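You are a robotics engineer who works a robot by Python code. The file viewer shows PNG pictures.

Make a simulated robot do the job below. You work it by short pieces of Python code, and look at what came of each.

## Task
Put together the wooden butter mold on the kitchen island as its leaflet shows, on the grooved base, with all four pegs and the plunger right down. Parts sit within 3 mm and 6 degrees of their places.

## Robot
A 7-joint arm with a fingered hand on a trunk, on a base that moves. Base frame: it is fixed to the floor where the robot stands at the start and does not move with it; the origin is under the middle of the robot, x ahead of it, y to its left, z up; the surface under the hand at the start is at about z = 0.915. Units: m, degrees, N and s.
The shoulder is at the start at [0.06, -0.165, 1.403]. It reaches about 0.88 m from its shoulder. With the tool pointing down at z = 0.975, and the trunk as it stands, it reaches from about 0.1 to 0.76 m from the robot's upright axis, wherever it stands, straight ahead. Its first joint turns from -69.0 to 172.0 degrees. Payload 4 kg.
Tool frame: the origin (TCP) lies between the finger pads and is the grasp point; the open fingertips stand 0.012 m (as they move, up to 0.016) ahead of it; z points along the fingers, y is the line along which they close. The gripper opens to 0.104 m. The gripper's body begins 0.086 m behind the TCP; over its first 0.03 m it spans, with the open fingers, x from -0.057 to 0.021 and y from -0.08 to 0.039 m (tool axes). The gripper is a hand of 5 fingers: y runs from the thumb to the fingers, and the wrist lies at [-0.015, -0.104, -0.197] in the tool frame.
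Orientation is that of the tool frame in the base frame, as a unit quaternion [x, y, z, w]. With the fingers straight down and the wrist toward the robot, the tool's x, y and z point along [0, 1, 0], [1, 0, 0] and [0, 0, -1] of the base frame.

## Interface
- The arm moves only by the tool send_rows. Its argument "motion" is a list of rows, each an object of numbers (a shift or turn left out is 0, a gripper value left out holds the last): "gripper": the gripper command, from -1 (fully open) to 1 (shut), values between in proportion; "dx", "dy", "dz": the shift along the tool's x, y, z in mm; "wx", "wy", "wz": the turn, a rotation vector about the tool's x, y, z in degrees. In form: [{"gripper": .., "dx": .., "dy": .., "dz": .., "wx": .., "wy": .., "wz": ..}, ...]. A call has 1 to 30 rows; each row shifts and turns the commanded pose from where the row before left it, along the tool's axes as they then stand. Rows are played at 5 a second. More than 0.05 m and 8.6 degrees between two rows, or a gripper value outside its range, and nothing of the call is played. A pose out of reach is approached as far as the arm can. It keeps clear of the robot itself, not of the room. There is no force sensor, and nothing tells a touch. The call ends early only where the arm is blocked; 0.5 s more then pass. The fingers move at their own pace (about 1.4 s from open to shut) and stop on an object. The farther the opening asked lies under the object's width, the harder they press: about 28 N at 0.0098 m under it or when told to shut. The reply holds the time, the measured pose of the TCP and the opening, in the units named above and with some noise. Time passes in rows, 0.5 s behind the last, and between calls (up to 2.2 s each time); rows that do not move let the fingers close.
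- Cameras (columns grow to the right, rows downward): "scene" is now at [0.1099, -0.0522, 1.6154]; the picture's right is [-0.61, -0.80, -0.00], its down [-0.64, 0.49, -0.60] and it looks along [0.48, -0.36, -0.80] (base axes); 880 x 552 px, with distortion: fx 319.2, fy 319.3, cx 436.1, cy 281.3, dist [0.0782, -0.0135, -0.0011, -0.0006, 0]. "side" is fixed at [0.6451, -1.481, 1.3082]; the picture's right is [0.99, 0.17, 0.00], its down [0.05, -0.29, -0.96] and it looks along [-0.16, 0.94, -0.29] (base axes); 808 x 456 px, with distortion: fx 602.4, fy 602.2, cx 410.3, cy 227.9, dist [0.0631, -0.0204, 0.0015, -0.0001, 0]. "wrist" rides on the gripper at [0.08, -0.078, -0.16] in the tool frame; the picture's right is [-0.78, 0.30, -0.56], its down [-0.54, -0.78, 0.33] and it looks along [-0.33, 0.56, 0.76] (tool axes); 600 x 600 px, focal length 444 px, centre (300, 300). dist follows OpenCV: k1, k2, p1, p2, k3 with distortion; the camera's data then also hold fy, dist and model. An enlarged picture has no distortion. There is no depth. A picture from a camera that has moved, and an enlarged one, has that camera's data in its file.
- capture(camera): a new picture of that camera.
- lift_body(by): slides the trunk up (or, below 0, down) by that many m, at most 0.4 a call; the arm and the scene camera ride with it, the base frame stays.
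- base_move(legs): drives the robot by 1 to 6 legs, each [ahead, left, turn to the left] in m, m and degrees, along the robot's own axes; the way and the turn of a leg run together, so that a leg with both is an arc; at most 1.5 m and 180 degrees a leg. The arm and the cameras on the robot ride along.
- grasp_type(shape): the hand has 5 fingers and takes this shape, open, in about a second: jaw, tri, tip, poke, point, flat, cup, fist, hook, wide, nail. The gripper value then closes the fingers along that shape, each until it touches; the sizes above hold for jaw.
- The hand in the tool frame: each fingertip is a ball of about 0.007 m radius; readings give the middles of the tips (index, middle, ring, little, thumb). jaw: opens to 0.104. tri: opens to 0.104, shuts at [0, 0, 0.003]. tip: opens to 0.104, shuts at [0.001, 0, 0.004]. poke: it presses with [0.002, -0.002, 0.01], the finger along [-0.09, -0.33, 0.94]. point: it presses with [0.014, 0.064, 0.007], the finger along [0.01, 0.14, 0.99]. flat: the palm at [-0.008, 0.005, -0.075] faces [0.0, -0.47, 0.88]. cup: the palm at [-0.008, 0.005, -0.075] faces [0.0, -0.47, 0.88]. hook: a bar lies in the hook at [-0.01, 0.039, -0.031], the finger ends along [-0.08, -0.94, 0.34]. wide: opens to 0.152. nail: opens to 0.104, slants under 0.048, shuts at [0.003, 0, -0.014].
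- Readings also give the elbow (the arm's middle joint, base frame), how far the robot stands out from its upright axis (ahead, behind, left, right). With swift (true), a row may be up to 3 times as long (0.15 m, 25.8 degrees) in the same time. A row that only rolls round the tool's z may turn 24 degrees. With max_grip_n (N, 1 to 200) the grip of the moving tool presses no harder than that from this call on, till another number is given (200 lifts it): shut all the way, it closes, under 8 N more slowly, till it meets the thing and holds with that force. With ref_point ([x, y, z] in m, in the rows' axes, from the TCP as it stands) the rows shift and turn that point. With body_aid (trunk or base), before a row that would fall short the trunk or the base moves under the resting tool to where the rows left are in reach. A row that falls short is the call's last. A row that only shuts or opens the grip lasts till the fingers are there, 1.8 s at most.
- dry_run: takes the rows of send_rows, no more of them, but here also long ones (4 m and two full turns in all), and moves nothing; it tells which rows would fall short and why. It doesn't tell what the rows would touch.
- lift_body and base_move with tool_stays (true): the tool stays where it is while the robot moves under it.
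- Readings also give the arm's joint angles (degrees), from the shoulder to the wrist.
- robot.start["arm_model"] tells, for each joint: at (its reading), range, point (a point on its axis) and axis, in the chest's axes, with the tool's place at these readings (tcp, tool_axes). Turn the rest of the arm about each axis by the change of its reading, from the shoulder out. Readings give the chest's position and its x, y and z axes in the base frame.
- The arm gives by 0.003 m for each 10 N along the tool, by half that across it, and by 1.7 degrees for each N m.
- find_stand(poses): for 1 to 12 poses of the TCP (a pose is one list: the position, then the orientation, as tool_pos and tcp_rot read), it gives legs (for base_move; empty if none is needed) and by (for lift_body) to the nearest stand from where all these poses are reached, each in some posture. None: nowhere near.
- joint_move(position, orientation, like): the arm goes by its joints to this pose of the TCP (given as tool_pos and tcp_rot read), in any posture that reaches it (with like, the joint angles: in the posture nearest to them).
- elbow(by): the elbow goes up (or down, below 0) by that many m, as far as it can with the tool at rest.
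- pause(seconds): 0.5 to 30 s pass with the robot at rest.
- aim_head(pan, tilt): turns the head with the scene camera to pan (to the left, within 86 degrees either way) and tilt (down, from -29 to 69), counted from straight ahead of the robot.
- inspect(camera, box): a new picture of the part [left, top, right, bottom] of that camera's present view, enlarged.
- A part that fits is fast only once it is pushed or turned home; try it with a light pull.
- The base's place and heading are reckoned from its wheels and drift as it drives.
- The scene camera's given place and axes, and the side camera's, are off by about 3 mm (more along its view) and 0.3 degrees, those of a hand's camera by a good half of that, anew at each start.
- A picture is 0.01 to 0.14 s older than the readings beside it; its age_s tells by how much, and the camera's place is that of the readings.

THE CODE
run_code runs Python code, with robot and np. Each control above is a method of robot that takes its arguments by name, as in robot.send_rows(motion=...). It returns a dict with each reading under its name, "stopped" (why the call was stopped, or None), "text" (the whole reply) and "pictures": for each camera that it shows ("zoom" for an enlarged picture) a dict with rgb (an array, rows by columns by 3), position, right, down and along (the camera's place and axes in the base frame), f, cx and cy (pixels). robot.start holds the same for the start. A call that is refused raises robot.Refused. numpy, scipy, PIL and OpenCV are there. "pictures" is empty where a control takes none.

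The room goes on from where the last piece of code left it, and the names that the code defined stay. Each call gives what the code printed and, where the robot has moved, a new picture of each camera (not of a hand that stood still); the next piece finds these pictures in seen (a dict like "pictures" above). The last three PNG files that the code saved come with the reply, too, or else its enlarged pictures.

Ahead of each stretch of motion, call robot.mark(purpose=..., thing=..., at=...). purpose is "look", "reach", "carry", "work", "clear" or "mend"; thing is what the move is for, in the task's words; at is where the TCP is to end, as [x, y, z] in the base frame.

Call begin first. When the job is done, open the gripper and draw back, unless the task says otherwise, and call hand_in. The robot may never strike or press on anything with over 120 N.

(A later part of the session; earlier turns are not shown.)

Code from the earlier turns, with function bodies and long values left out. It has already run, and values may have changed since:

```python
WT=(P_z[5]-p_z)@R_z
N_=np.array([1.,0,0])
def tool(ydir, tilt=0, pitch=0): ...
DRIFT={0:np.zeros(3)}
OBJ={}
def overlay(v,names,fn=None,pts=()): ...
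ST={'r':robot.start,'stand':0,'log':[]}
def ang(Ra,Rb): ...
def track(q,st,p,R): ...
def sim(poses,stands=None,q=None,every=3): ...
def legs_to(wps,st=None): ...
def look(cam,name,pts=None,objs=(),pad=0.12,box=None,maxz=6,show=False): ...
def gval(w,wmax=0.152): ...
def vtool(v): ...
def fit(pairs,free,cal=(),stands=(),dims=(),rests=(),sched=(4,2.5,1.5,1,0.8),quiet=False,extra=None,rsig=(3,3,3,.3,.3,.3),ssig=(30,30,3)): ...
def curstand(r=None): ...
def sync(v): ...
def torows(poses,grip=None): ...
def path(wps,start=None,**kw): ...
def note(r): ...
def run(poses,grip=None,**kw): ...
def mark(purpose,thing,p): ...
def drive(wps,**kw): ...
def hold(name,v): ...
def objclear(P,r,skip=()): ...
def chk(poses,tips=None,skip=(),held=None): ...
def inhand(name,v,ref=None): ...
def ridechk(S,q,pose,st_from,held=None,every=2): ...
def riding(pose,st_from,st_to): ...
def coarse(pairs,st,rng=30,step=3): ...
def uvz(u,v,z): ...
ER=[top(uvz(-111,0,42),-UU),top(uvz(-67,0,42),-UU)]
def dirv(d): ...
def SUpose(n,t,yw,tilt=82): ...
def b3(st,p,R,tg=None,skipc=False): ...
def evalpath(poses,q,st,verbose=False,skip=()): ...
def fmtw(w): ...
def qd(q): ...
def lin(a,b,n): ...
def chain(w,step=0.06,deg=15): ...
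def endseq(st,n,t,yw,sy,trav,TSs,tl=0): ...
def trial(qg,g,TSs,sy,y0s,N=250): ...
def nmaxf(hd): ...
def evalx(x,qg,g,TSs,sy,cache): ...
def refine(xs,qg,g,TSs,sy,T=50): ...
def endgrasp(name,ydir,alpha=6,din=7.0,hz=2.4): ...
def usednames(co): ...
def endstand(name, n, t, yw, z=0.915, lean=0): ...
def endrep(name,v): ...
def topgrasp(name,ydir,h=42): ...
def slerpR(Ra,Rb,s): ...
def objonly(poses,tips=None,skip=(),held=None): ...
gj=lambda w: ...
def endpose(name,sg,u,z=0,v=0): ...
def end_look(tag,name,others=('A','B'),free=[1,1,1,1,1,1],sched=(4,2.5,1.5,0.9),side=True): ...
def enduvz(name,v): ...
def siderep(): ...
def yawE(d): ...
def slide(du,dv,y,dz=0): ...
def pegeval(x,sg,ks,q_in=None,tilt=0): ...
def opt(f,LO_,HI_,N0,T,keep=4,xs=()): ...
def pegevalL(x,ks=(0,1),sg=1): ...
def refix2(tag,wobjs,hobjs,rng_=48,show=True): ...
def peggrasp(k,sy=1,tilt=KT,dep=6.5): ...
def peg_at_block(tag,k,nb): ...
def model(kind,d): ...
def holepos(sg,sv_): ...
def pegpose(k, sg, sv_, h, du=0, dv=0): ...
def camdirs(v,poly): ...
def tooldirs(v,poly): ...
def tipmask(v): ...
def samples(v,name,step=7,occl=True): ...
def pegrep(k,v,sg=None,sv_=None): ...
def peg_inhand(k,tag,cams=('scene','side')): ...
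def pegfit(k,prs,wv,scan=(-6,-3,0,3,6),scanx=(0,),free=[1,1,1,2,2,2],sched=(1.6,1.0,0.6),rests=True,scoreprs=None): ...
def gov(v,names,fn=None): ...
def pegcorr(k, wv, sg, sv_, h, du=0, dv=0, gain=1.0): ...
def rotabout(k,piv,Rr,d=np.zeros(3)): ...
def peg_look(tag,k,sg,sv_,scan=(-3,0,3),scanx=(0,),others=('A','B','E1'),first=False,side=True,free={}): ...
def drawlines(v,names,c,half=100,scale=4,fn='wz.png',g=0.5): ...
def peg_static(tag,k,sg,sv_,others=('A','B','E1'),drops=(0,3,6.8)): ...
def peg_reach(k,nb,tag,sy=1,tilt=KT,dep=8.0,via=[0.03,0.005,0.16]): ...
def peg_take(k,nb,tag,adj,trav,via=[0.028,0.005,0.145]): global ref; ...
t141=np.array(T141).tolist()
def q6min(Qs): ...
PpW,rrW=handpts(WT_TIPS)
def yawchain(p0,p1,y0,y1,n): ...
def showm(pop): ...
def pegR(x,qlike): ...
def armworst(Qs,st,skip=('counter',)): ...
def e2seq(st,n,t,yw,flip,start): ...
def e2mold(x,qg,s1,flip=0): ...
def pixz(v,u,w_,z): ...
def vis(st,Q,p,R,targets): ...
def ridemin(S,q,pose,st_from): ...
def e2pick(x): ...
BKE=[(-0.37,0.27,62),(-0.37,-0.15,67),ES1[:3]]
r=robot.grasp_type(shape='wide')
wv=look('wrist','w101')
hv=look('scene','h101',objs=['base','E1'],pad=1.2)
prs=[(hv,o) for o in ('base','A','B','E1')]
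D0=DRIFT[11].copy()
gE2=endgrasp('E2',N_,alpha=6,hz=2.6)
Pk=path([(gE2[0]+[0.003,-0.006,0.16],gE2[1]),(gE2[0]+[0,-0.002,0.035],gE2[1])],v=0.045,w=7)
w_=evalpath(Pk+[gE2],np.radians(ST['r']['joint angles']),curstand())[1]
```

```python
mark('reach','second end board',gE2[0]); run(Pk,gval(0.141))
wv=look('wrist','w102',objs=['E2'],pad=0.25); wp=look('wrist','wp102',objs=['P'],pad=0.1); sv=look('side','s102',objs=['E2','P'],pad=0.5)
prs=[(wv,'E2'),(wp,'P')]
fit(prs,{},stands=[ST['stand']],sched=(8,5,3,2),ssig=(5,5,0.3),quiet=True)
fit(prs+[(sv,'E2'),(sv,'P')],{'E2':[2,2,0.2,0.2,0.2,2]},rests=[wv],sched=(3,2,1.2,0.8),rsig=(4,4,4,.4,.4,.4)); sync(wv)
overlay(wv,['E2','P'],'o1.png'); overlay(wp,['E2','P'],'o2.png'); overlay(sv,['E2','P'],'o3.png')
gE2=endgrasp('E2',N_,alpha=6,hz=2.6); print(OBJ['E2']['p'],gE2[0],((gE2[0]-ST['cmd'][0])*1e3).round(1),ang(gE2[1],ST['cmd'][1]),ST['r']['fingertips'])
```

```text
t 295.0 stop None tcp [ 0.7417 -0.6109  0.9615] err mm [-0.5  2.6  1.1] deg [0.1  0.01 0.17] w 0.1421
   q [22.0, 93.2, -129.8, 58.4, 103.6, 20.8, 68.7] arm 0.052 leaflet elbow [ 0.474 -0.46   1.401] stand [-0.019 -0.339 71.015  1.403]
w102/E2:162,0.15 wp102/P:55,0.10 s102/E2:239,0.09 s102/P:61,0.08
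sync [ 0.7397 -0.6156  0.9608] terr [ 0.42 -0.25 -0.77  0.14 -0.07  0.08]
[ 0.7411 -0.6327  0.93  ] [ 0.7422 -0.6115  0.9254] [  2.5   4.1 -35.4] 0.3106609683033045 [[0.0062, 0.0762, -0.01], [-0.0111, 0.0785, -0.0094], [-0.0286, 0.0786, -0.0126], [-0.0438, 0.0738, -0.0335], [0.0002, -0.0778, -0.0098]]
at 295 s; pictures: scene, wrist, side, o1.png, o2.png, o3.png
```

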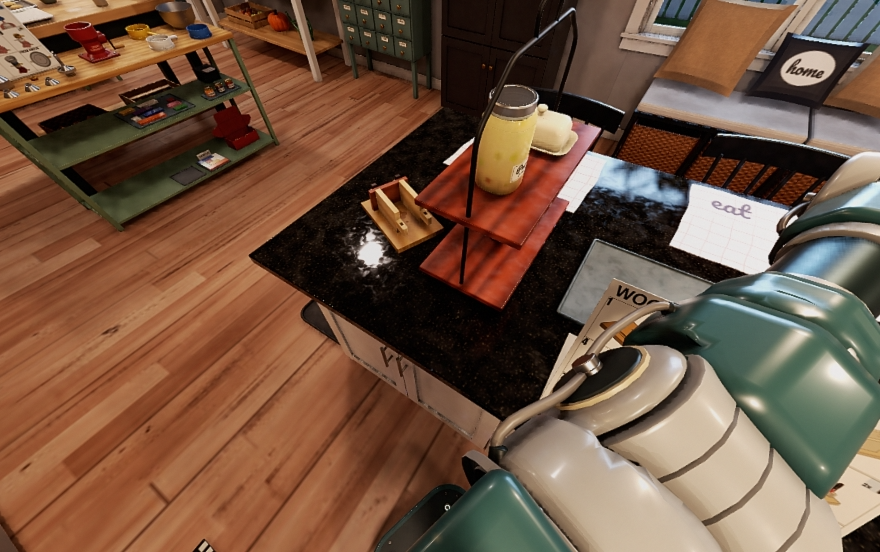

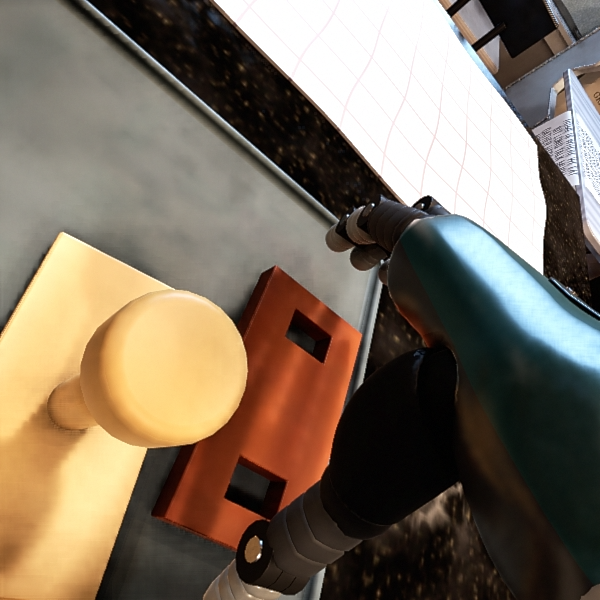

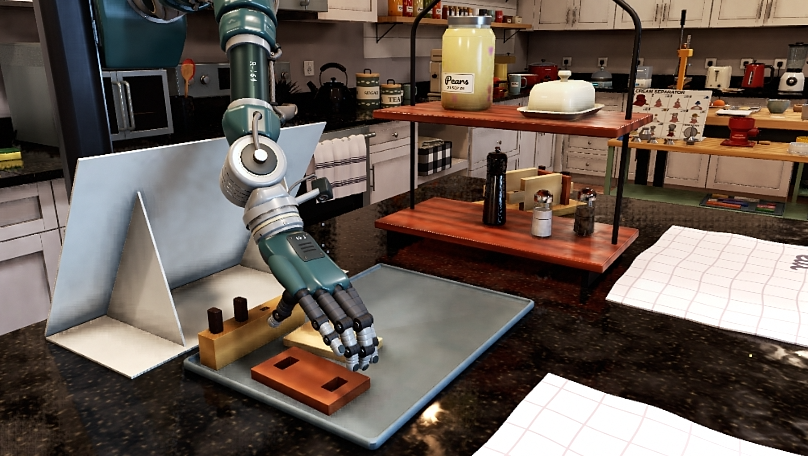

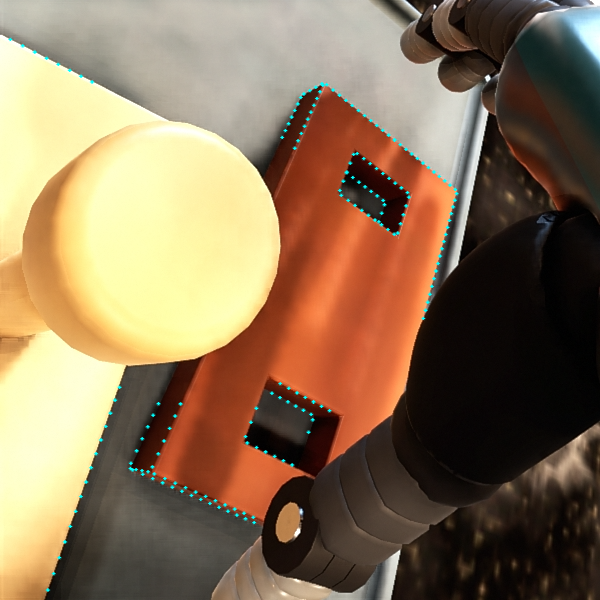

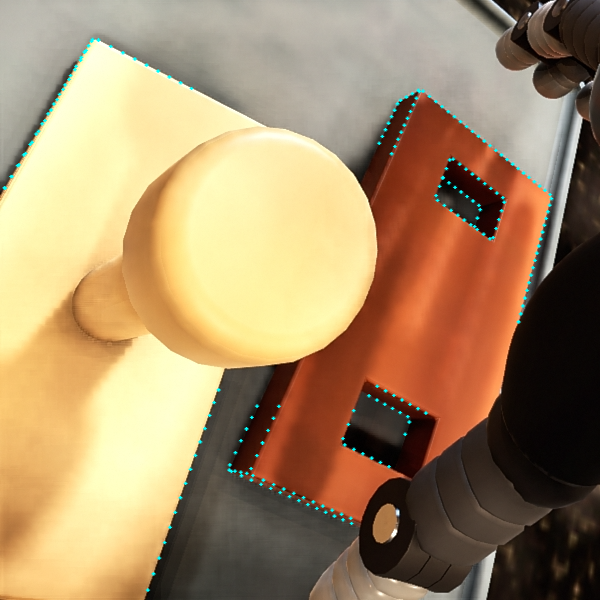

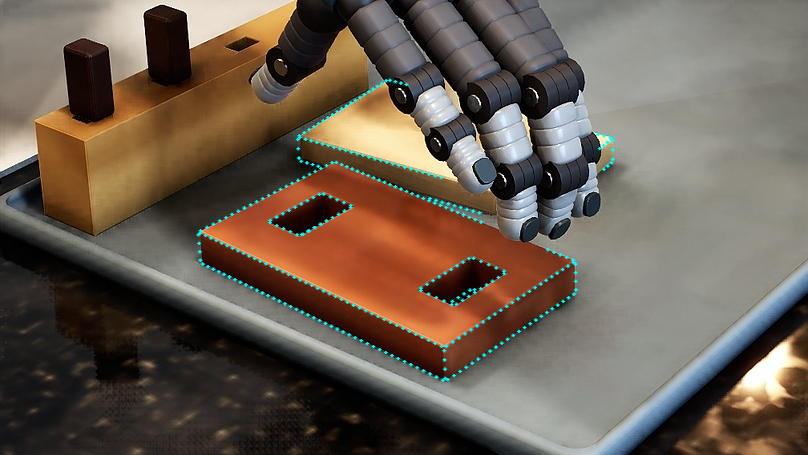

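```python
p,R=ST['cmd']
Pd=path([(gE2[0]+[0,0,0.014],gE2[1]),gE2],v=0.012,w=3)
w_=evalpath(Pd,np.radians(ST['r']['joint angles']),curstand())[1]; print(fmtw(w_))
run(Pd,[gval(0.141)]*1+[gval(0.136)]*(len(Pd)-1))
wv=look('wrist','w103',objs=['E2'],pad=0.25); wp=look('wrist','wp103',objs=['P'],pad=0.1); sv=look('side','s103',objs=['E2'],pad=0.5)
fit([(wv,'E2'),(wp,'P')],{},rests=[wv],sched=(3,2,1.2,0.8),rsig=(4,4,4,.4,.4,.4))
tp,tR=vtool(wv); o=OBJ['E2']; print('tool-goal',((tp-gE2[0])*1e3).round(1)); print((((tp+np.array(ST['r']['fingertips'])@tR.T)-o['p'])@o['R']*1e3).round(1))
overlay(wv,['E2','P'],'o1.png'); overlay(sv,['E2'],'o3.png')
```

```text
e 0.000 arm 0.040 jm 13.973 selfc 0.272 hand 0.070
t 296.3 stop None tcp [ 0.7412 -0.6135  0.9232] err mm [-1.  -1.9 -2.2] deg [-0.13 -0.07 -0.34] w 0.1359
   q [11.0, 86.2, -123.0, 52.2, 107.8, 21.2, 70.6] arm 0.038 leaflet elbow [ 0.473 -0.454  1.361] stand [-0.021 -0.344 71.051  1.402]
w103/E2:28,0.28 wp103/P:64,0.15
tool-goal [ 0.1 -0.1 -0.7]
[[ 74.4   1.3 -27. ]
 [ 75.2   1.7 -10.2]
 [ 75.9   7.7   6. ]
 [ 71.6  30.6  19.3]
 [-75.1   2.9 -21.5]]
at 296 s; pictures: scene, wrist, side, o1.png, o3.png
```

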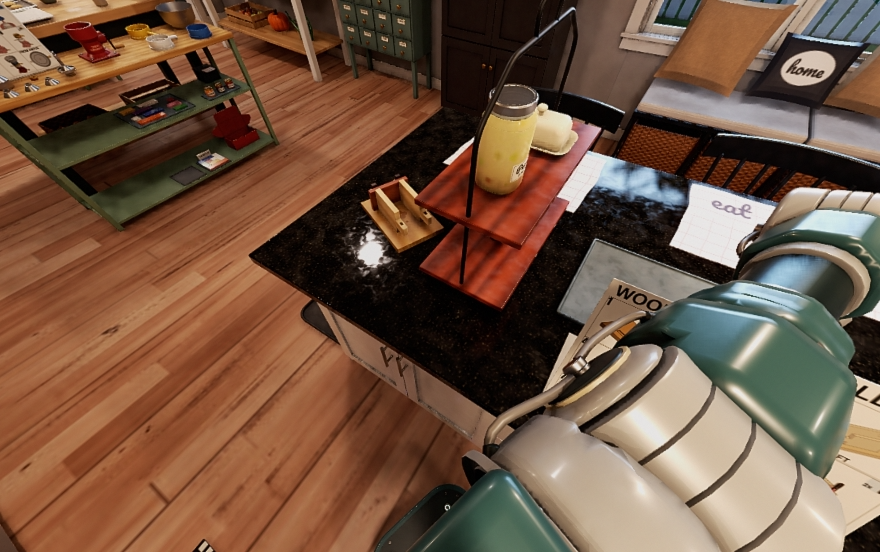

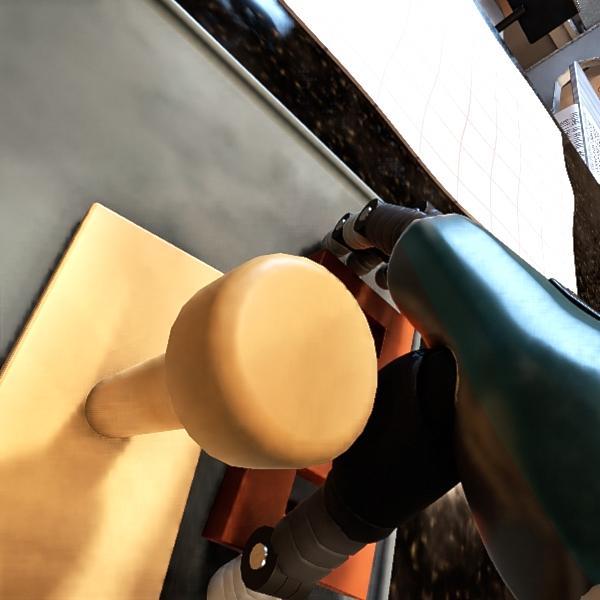

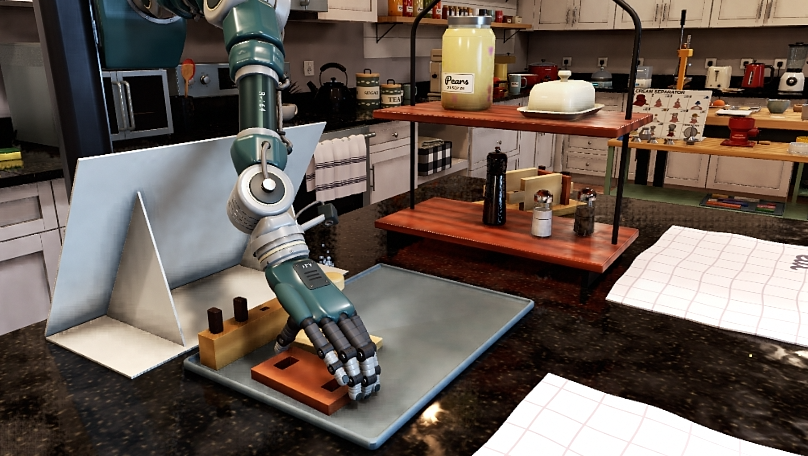

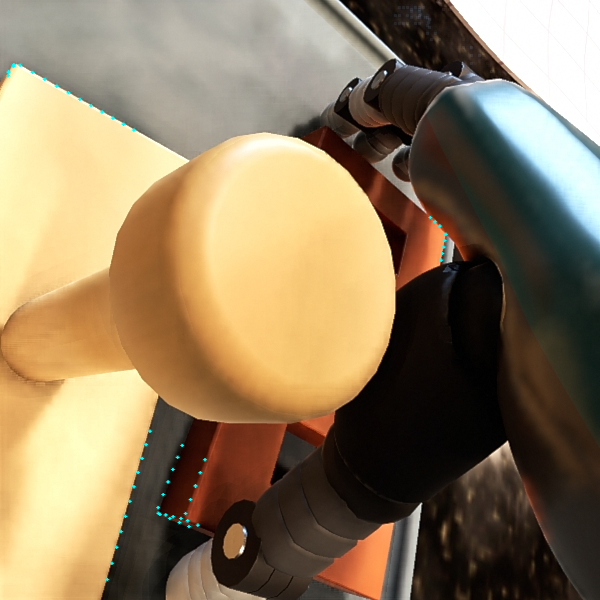

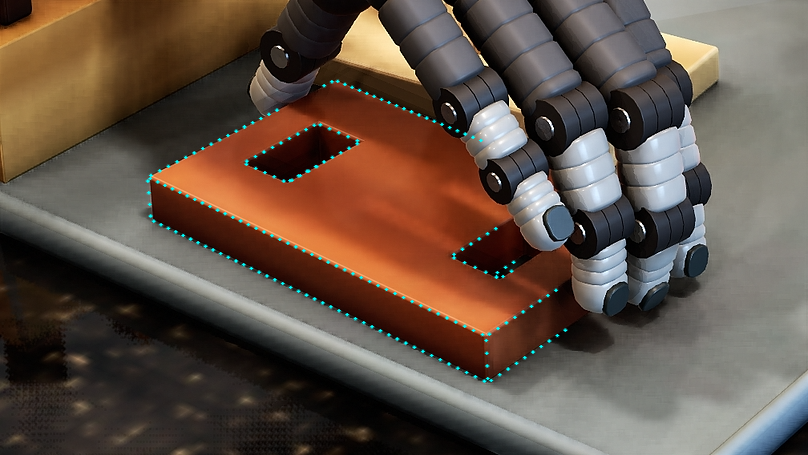

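```python
p,R=ST['cmd']; p1=p+[0,0,0.001]
run([(p1,R)]*3,[gval(0.130),gval(0.122),gval(0.098)],max_grip_n=22)
wv=look('wrist','w104',objs=['E2'],pad=0.25); wp=look('wrist','wp104',objs=['P'],pad=0.1); sv=look('side','s104',objs=['E2'],pad=0.5)
fit([(wv,'E2'),(wp,'P'),(sv,'E2')],{'E2':[1,1,0.5,1,1,1]},rests=[wv],sched=(2,1.2,0.8),rsig=(4,4,4,.4,.4,.4))
tp,tR=vtool(wv); o=OBJ['E2']; print(o['p'],'tool-goal',((tp-gE2[0])*1e3).round(1)); print((((tp+np.array(ST['r']['fingertips'])@tR.T)-o['p'])@o['R']*1e3).round(1))
overlay(wv,['E2','P'],'o1.png'); overlay(sv,['E2'],'o3.png')
```

```text
t 297.6 stop None tcp [ 0.7425 -0.6145  0.9263] err mm [ 0.3 -3.  -0.1] deg [-0.31 -0.46 -0.27] w 0.124
   q [11.1, 86.6, -123.0, 52.6, 108.3, 21.3, 69.8] arm 0.040 leaflet elbow [ 0.473 -0.455  1.365] stand [-0.021 -0.344 71.051  1.404]
w104/E2:23,0.15 wp104/P:53,0.09 s104/E2:171,0.11
[ 0.7397 -0.6324  0.9301] tool-goal [ 0.9 -1.8  1.2]
[[ 71.    0.6 -26.2]
 [ 70.1  -0.6  -9.1]
 [ 70.9   5.3   7.6]
 [ 59.5  20.6  20.6]
 [-69.8  -0.2 -19.1]]
at 298 s; pictures: scene, wrist, side, o1.png, o3.png
```

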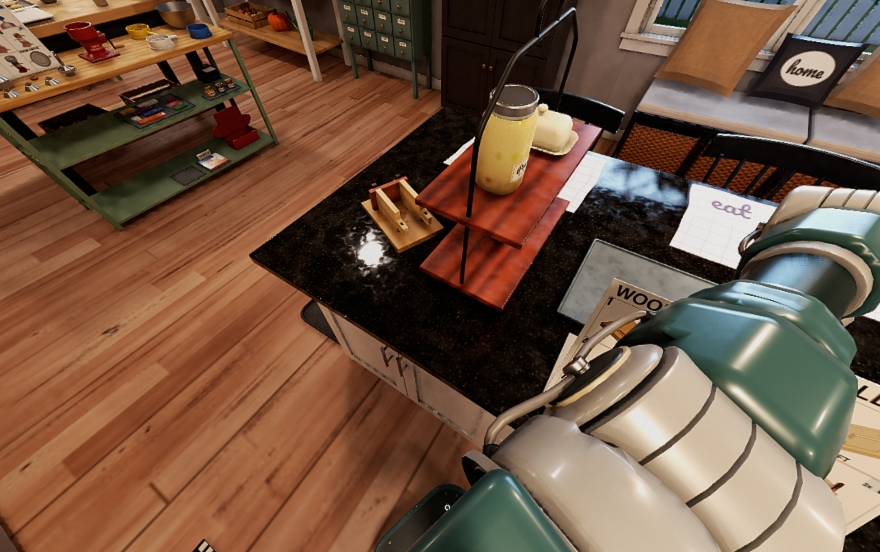

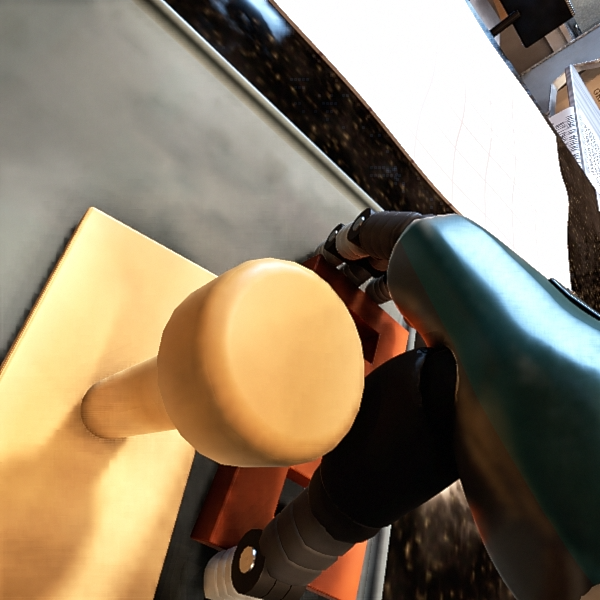

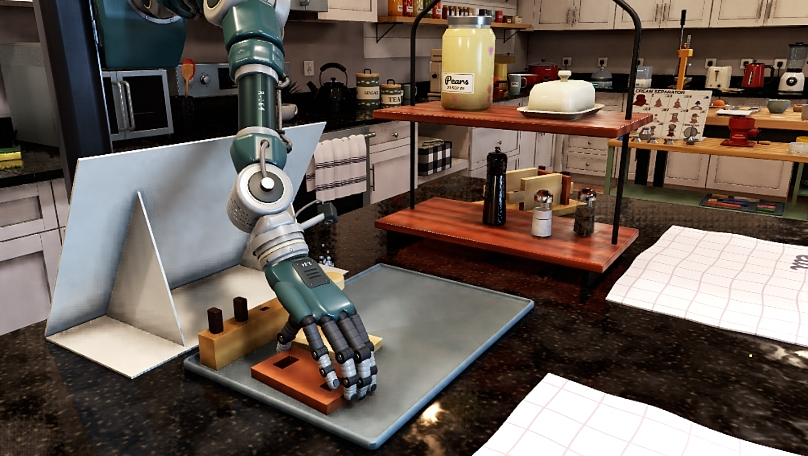

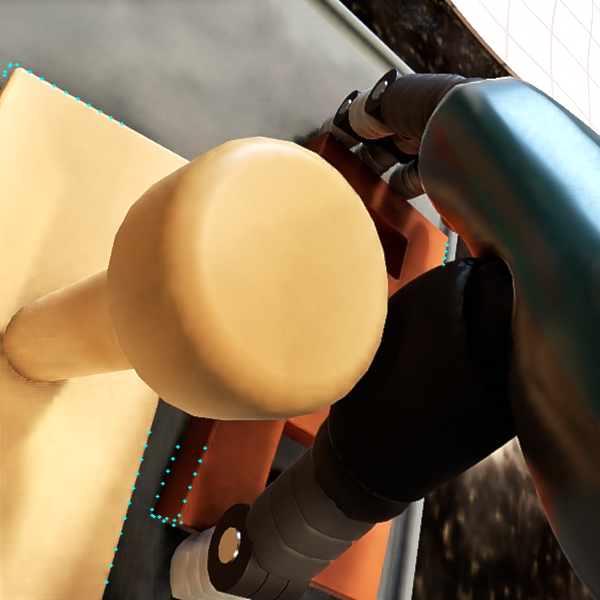

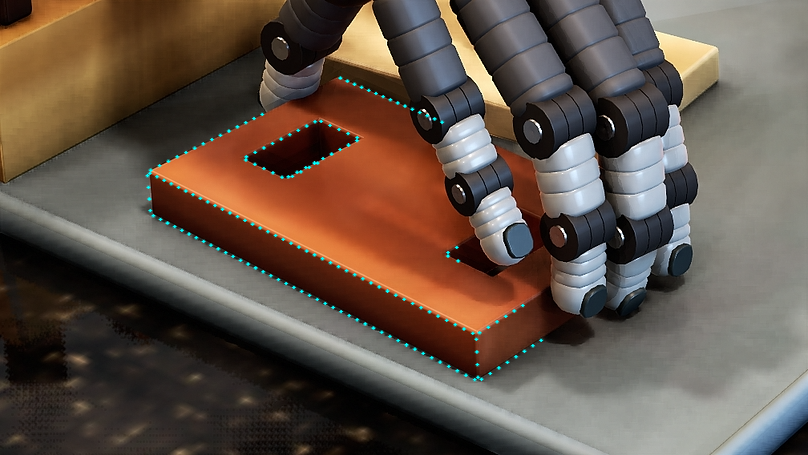

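```python
hold('E2',wv); ref=OBJ['E2']['R'].copy(); inhand('E2',wv,ref)
p,R=ST['cmd']; mark('carry','second end board',[0.44,0.41,0.97])
run([(p+[0,-0.0005*i,z/1e3],R) for i,z in enumerate((3,9,17,25))])
wv=look('wrist','w105',objs=['E2'],pad=0.25); wp=look('wrist','wp105',objs=['P'],pad=0.1); sv=look('side','s105',objs=['E2'],pad=0.5)
fit([(wv,'E2'),(wp,'P'),(sv,'E2')],{'E2':[1,1,1,2,2,2]},rests=[wv],sched=(3,2,1.2,0.8),rsig=(4,4,4,.4,.4,.4)); inhand('E2',wv,ref)
overlay(wv,['E2','P'],'o1.png'); overlay(sv,['E2'],'o3.png')
```

```text
E2 p [-19.5  -2.2  -1.4] rel rot [0. 0. 0.] tips in part [[71.0, 0.6, -26.2], [70.1, -0.6, -9.1], [-69.8, -0.2, -19.1]]
t 298.9 stop None tcp [ 0.7423 -0.6163  0.9498] err mm [ 0.2 -3.2 -1.6] deg [-0.19 -0.18 -0.29] w 0.1187
   q [12.4, 91.3, -121.3, 57.2, 106.1, 20.5, 68.0] arm 0.048 leaflet elbow [ 0.473 -0.46   1.392] stand [-0.021 -0.344 71.051  1.404]
w105/E2:78,0.18 wp105/P:56,0.23 s105/E2:169,0.19
E2 p [-20.   -2.3   0.2] rel rot [-0.23 -2.72  0.66] tips in part [[71.5, 3.1, -28.4], [70.2, 0.0, -10.2], [-68.3, 3.2, -20.1]]
at 299 s; pictures: scene, wrist, side, o1.png, o3.png
```

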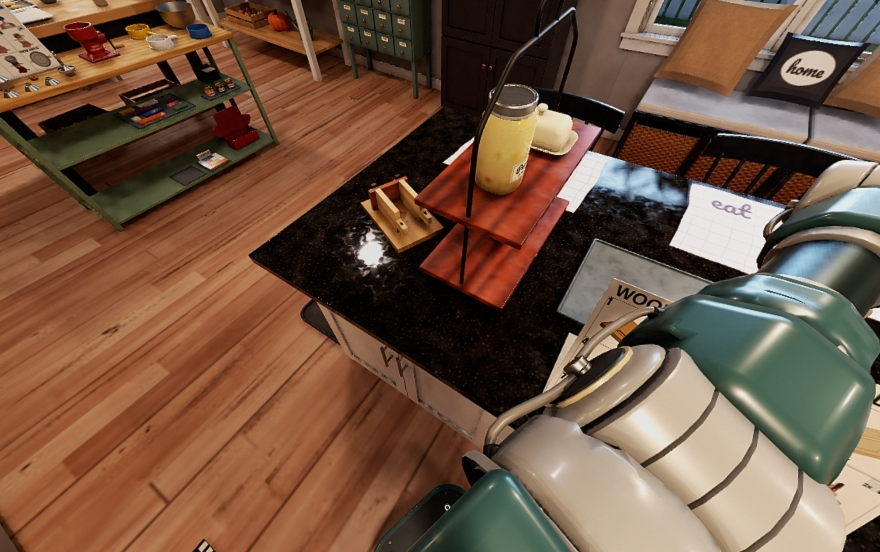

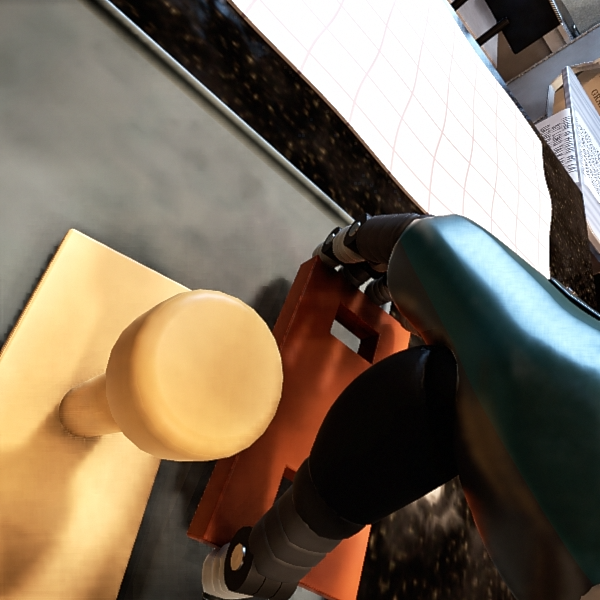

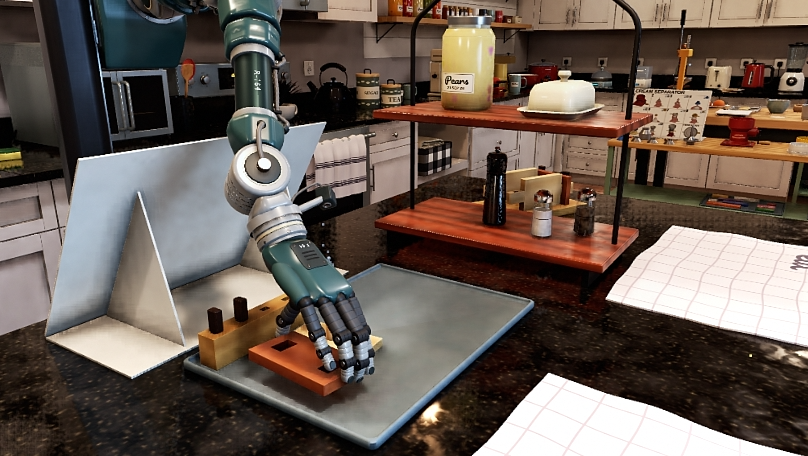

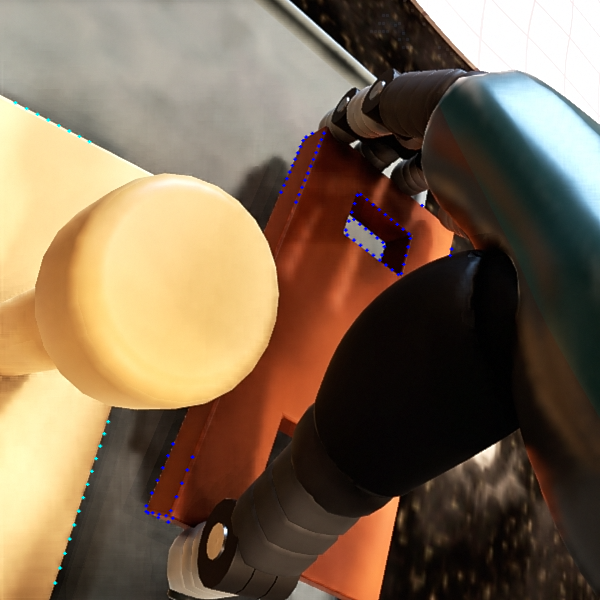

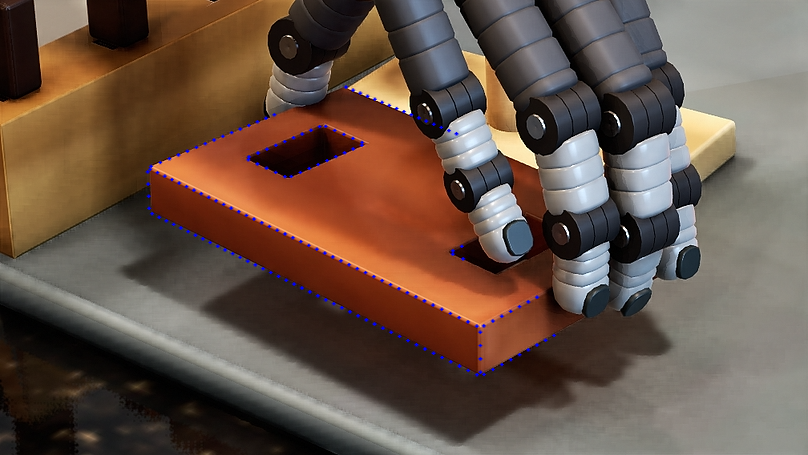

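```python
for l in ST['log']:
    if 154<l['time_s']<174 or l['time_s']>296: print(l['time_s'],l['gripper_width'],(np.array(l['fingertips'])*1e3).round(1).tolist())
qn=np.radians(ST['r']['joint angles']); stn=curstand(); pn,Rn=ST['cmd']
def e2carry(x):
    dn,t2,h2,n,t,yw,y0,t0_,an,at_=x; s2=(nmaxf(h2)-dn,t2,h2,1.403)
    su=SUpose(n,t,yw); oc=objclear(np.r_[su[0]+PpW@su[1].T,[su[0]+su[1]@WT]],np.r_[rrW,0.058])[0]
    if oc<0.02: return (-1,)
    trav=(np.array([an,at_,1.28]),tool(dirv(y0),t0_)); q,w,tr,Qs=evalpath(chain([(pn,Rn),(pn+[0,0,0.12],Rn),trav],step=0.09,deg=20),qn,stn); W=[w]; Qk=[qd(q)]
    if w['e']>0.002: return (-1,)
    L,S=legs_to([(-0.37,-0.12,62),(-0.37,0.42,48),s2[:3]]); rm=ridemin(S[::2],q,trav,stn)
    for Pp in e2seq(s2,n,t,yw,0,riding(trav,stn,s2)):
        q,w,a,Qn=evalpath(Pp,q,s2); w['arm']=armworst(Qn,s2)[0]; W.append(w);tr+=a;Qk.append(qd(q)); Qs+=Qn
        if w['e']>0.002: return (-1-w['e'],)
    m=dict((k,min(w[k] for w in W)) for k in W[0]); m['ride']=rm; v_=min(vis(s2,q[None],*ER[1],[uvz(-90,-40,45)])[0],0.1); q4=min(a[3] for a in Qs)*57.3
    sc=min(m['jm']/270,m['arm']+0.03,m['selfc'],m['hand']+0.04,oc+0.025,(q4-12)/400,rm)
    return (sc-tr/12000+0.4*np.clip(v_,-0.02,0.03),sc,tr,np.round(s2,3),np.round((n,t,yw),3),np.round((y0,t0_,an,at_),2),m,v_,oc,Qk,np.array(x))
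CLO=np.array([0,0.5,20,0.42,0.3,80,10,-30,0.55,-0.5]);CHI=np.array([0.1,0.68,60,0.48,0.42,125,100,10,0.75,-0.25])
popC=opt(e2carry,CLO,CHI,60,80,keep=3,xs=[np.array([0.0,0.65,33.7,0.438,0.409,96,70,-5,0.66,-0.33]),np.array([0.02,0.6,37,0.42,0.42,112,40,-20,0.66,-0.33])]); showm(popC)
```

```text
155.0 0.1373 [[5.7, 72.1, -8.5], [-11.0, 74.0, -7.3], [-28.3, 75.8, -10.1], [-43.3, 72.1, -31.1], [0.8, -74.0, -6.9]]
156.1 0.1334 [[6.0, 72.3, -7.3], [-11.2, 72.6, -6.1], [-29.0, 70.9, -7.6], [-43.7, 68.2, -26.2], [1.4, -66.7, -3.7]]
157.4 0.1333 [[6.0, 72.3, -7.3], [-11.2, 72.6, -6.1], [-29.0, 70.9, -7.6], [-43.7, 68.2, -26.2], [1.4, -66.7, -3.7]]
160.3 0.1319 [[5.4, 71.0, -6.0], [-10.9, 70.0, -5.3], [-26.6, 71.1, -7.1], [-43.7, 68.2, -26.2], [0.9, -68.1, -4.1]]
168.5 0.1279 [[5.8, 70.7, -5.7], [-10.4, 70.3, -3.4], [-28.3, 68.3, -4.5], [-43.7, 65.2, -25.1], [0.7, -67.9, -4.8]]
172.0 0.129 [[6.1, 71.2, -6.0], [-10.4, 70.3, -3.4], [-28.9, 70.4, -5.4], [-43.7, 65.2, -25.1], [-0.3, -67.8, -3.9]]
173.3 0.1291 [[6.1, 71.2, -6.0], [-10.4, 71.1, -4.0], [-27.1, 70.2, -5.3], [-43.7, 65.2, -25.1], [1.5, -68.3, -4.5]]
296.3 0.1359 [[5.5, 74.3, -7.2], [-11.2, 75.2, -5.8], [-28.0, 76.0, -10.0], [-43.7, 71.7, -31.3], [-0.9, -75.2, -8.2]]
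297.6 0.124 [[5.7, 69.1, -4.1], [-11.2, 68.0, -1.0], [-28.4, 68.6, -5.0], [-42.9, 57.2, -18.8], [0.3, -71.8, -4.2]]
298.9 0.1187 [[6.5, 69.8, -4.2], [-11.4, 68.1, 0.0], [-27.7, 68.3, -4.8], [-41.8, 55.2, -18.0], [1.5, -70.1, -4.8]]
0.037 0.079 tr 412 [-0.006  0.579 43.898  1.403] [ 0.455  0.42  94.223] [97.94  1.57  0.73 -0.3 ] e 0.000 arm 0.049 jm 21.610 selfc 0.233 hand 0.045 ride 0.079 vis -0.039 oc 0.056 [-11 124 -65  55  27  78  69] [   8   75 -108   74   82   93   85] [ 11 103 -80 102  11  28  36] [  -2   88  -43   66 -100   75  -39]
0.031 0.075 tr 426 [-0.083  0.504 51.545  1.403] [ 0.438  0.406 93.588] [71.25 -2.81  0.73 -0.37] e 0.000 arm 0.046 jm 20.431 selfc 0.231 hand 0.042 ride 0.075 vis -0.038 oc 0.067 [ -5 127 -80  61  37  69  82] [  17   75 -117   74   92   93   87] [ 20 101 -85  96   8  29  46] [  19   80  -54   48 -103   82  -46]
0.029 0.070 tr 391 [-0.039  0.572 46.045  1.403] [ 0.456  0.406 96.682] [71.17  6.42  0.75 -0.41] e 0.000 arm 0.041 jm 18.791 selfc 0.225 hand 0.037 ride 0.070 vis -0.039 oc 0.048 [ -2 128 -86  64  41  63  71] [  12   74 -115   66   84   96   92] [ 21 102 -87  95   3  35  43] [  18   85  -60   57 -100   76  -44]
at 299 s; pictures: none, as the robot has not moved
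```

```python
TG=[(-112,-64,70),(-112,-64,0),(-112,-40,35),(-112,0,70),(-112,64,70),(-90,-48,48),(-60,-48,70),(-120,-80,0),(0,-80,0)]
for x in ([0.017,0.579,43.9,0.455,0.42,94,98,0,0.73,-0.30],[0.0,0.65,33.7,0.44,0.41,96,90,0,0.72,-0.30],[0.0,0.68,28,0.43,0.42,105,90,0,0.72,-0.30],[0.0,0.66,20,0.43,0.41,100,90,0,0.72,-0.28],[0.0,0.6,25,0.43,0.40,100,90,0,0.72,-0.28]):
    a=e2carry(np.array(x,float))
    if len(a)==1: print(x,a); continue
    showm([a]); q=np.radians(a[9][-1]); s2=tuple(a[3]); q0_=track(q,s2,*ER[0])[0]
    print('   ',[round(float(vis(s2,q0_[None],*ER[0],[uvz(*t_)])[0])*1e3) for t_ in TG], armworst([q0_,q],s2))
```

```text
0.030 0.073 tr 419 [-0.006  0.579 43.9    1.403] [ 0.455  0.42  94.   ] [98.    0.    0.73 -0.3 ] e 0.000 arm 0.049 jm 21.566 selfc 0.236 hand 0.045 ride 0.073 vis -0.038 oc 0.056 [-13 122 -62  51  26  80  72] [   8   75 -108   74   82   93   85] [ 11 103 -80 102  11  28  36] [  -2   88  -43   66 -100   75  -39]
    [-50, -42, -47, -39, -30, -39, -27, -43, -13] (np.float64(0.12086375190945187), 'shelfU')
0.033 0.072 tr 402 [ 0.017  0.65  33.7    1.403] [ 0.44  0.41 96.  ] [90.    0.    0.72 -0.3 ] e 0.000 arm 0.047 jm 19.494 selfc 0.229 hand 0.043 ride 0.075 vis -0.014 oc 0.065 [-11 127 -67  61  31  72  74] [  2  75 -98  65  67  92  92] [  6 102 -73  99  -2  34  39] [   4   79  -32   62 -118   83  -49]
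    [-23, -28, -21, -9, -9, -14, -2, -34, 6] (np.float64(0.12090699405872274), 'shelfU')
0.008 0.041 tr 413 [ 0.025  0.68  28.     1.403] [  0.43   0.42 105.  ] [90.    0.    0.72 -0.3 ] e 0.000 arm 0.047 jm 11.126 selfc 0.229 hand 0.043 ride 0.075 vis 0.003 oc 0.075 [-11 127 -67  61  31  72  74] [ -5  73 -76  58  44  88 101] [ -6 100 -56  98 -18  40  45] [   9   69  -19   58 -136   90  -58]
    [-3, -9, 0, 14, -11, 7, 18, -16, 21] (np.float64(0.12094453849503312), 'shelfU')
[0.0, 0.66, 20, 0.43, 0.41, 100, 90, 0, 0.72, -0.28] (np.float64(-1.1070787349582372),)
[0.0, 0.6, 25, 0.43, 0.4, 100, 90, 0, 0.72, -0.28] (np.float64(-1.0834857122711967),)
at 299 s; pictures: none, as the robot has not moved
```

```python
ES2=(0.0,0.595,42,1.403); SPOT=(0.452,0.415,95)
showm([e2carry(np.array([nmaxf(42)-0.0,0.595,42,*SPOT,92,0,0.72,-0.31]))])
etrav2=(np.array([0.72,-0.31,1.28]),tool(dirv(92),0))
Pl=path([(pn+[0,-0.003,0.05],Rn),(pn+[0,0.0,0.125],Rn),(np.array([0.735,-0.50,1.21]),tool(dirv(35),3)),etrav2],v=0.04,w=6)
q1,w_,a_,_=evalpath(Pl,qn,stn); print(len(Pl),fmtw(w_),qd(q1)); m_=objonly(Pl,held='E2'); chk(Pl[-6:],held='E2')
assert w_['hand']>0.03 and w_['arm']>0.04 and m_>0.005 and w_['e']<0.001
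mark('carry','second end board',etrav2[0]); run(Pl)
wv=look('wrist','w106',objs=['E2'],pad=0.25); sv=look('side','s106',objs=['E2'],pad=0.5)
fit([(wv,'E2')],{'E2':[1,1,1,2,2,2]},sched=(3,2,1.2,0.8)); inhand('E2',wv,ref); overlay(wv,['E2'],'o1.png')
FWE=[(-0.37,-0.12,62),(-0.37,0.42,48),ES2[:3]]; L,S=legs_to(FWE); ridechk(S,np.radians(ST['r']['joint angles']),ST['cmd'],curstand(),held='E2')
```

```text
0.034 0.075 tr 403 [ 0.     0.595 42.     1.403] [ 0.452  0.415 95.   ] [92.    0.    0.72 -0.31] e 0.000 arm 0.047 jm 20.307 selfc 0.231 hand 0.043 ride 0.080 vis -0.036 oc 0.057 [-10 126 -68  59  30  74  72] [   7   75 -108   72   79   94   86] [ 12 103 -81 101   8  30  36] [   1   88  -44   66 -102   75  -40]
22 e 0.000 arm 0.057 jm 17.420 selfc 0.221 hand 0.070 [-12 127 -69  59  32  75  71]
P21 P29 P32 P55 P87 P110 P128 P143 P156 P168 P180 P191 P202 P212 P222 P233 P244 P257 P269 P281 P290 P293
0:shelfU175 1:shelfU160 2:shelfU146 3:shelfU133 4:shelfU122 5:shelfU118
t 304.5 stop None tcp [ 0.7189 -0.3114  1.2767] err mm [-1.1 -1.4 -3.3] deg [-0.15  0.28 -0.24] w 0.1179
   q [-12.0, 128.4, -70.1, 62.0, 33.9, 74.4, 69.8] arm 0.301 jar elbow [ 0.433 -0.387  1.591] stand [-0.021 -0.344 71.051  1.4  ]
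w106/E2:126,0.11
E2 p [-20.3  -3.2   0.9] rel rot [ 0.62 -1.38  0.48] tips in part [[69.9, 2.4, -28.0], [69.0, 0.3, -10.5], [-68.2, 1.4, -19.0]]
arm jar287 leaflet257 leaflet238 leaflet236 frame238 frame215 frame173 frame147 frame143 frame158 frame150 frame118 frame109 frame124 frame137
0:shelfU113 1:shelfU107 2:shelfU102 3:shelfU97 4:shelfU93 5:shelfU89 6:shelfU86 7:shelfU83 8:shelfU84 9:shelfU97 10:frame97 11:frame83 12:frame82 13:frame85 14:frame92 15:frame107 16:shelfU118 17:shelfU126 18:shelfU142 19:shelfU158 20:shelfU132 21:shelfU110 22:shelfU96 23:shelfU93 24:shelfU98 25:shelfU103 26:shelfU109 27:shelfU115 28:shelfU122 29:shelfU128
foot 0.339
at 304 s; pictures: scene, wrist, side, o1.png
```

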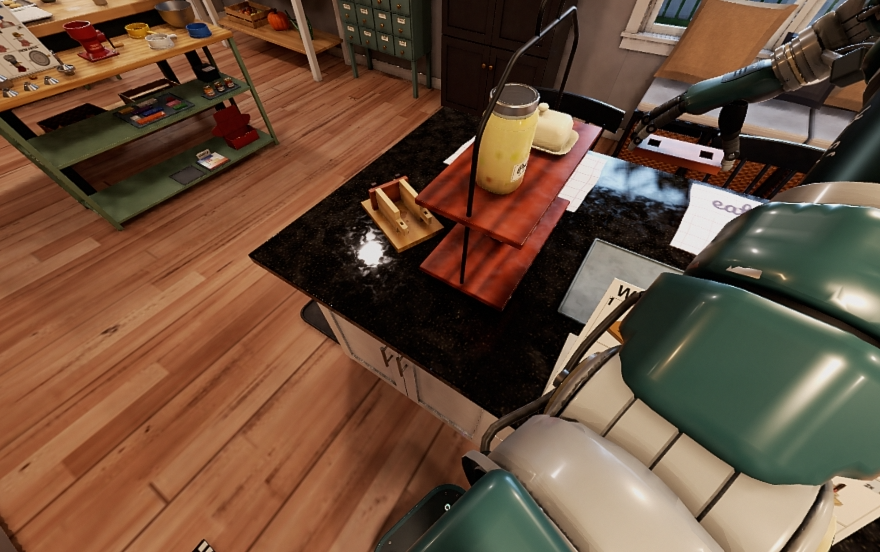

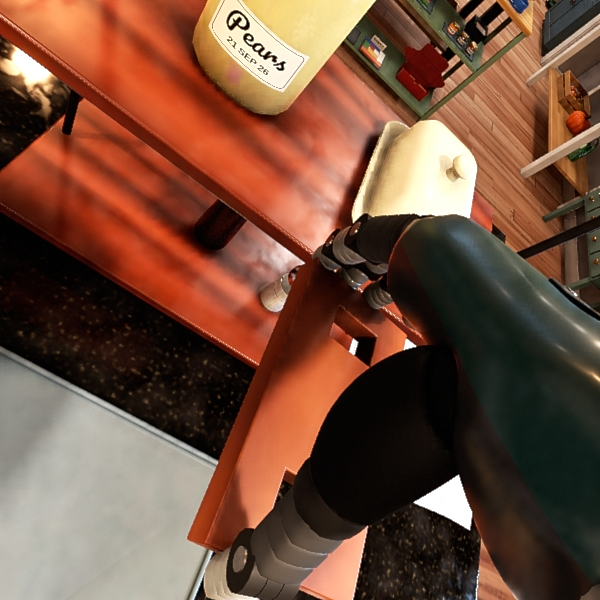

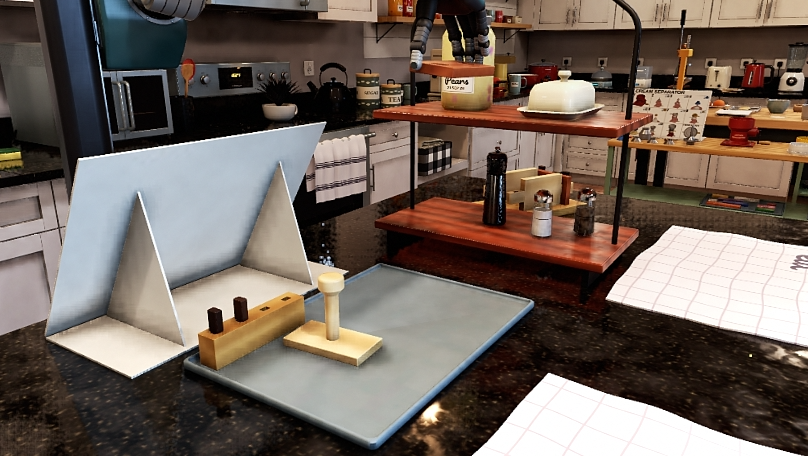

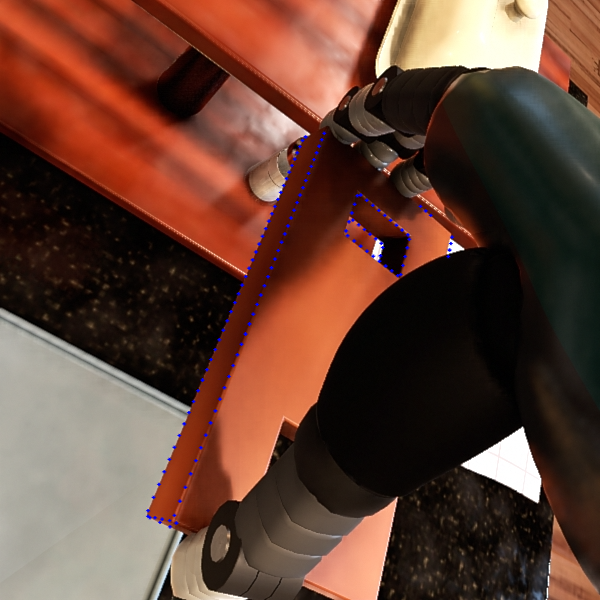

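```python
mark('carry','second end board',[SPOT[0],SPOT[1],0.97])
drive(FWE)
hv=look('scene','h107',objs=['base','E1'],pad=0.9); prs=[(hv,o) for o in ('base','A','B','E1')]; D0=DRIFT[ST['stand']].copy()
overlay(hv,['base','A','B','E1'],'o1.png')
```

```text
legs [[0.0663, 0.4095, -9.05], [0.4434, 0.3105, -14.0], [0.3855, -0.1379, -6.0]]
t 312.9 stop None tcp [0.6645 0.2887 1.2762] err mm [0. 0. 0.] deg [0. 0. 0.] w 0.1175
   q [-12.1, 128.4, -70.0, 62.0, 33.7, 74.4, 69.8] arm 0.167 jar elbow [0.379 0.36  1.593] stand [-0.004  0.608 43.451  1.402]
at 313 s; pictures: scene, wrist, side, o1.png
```

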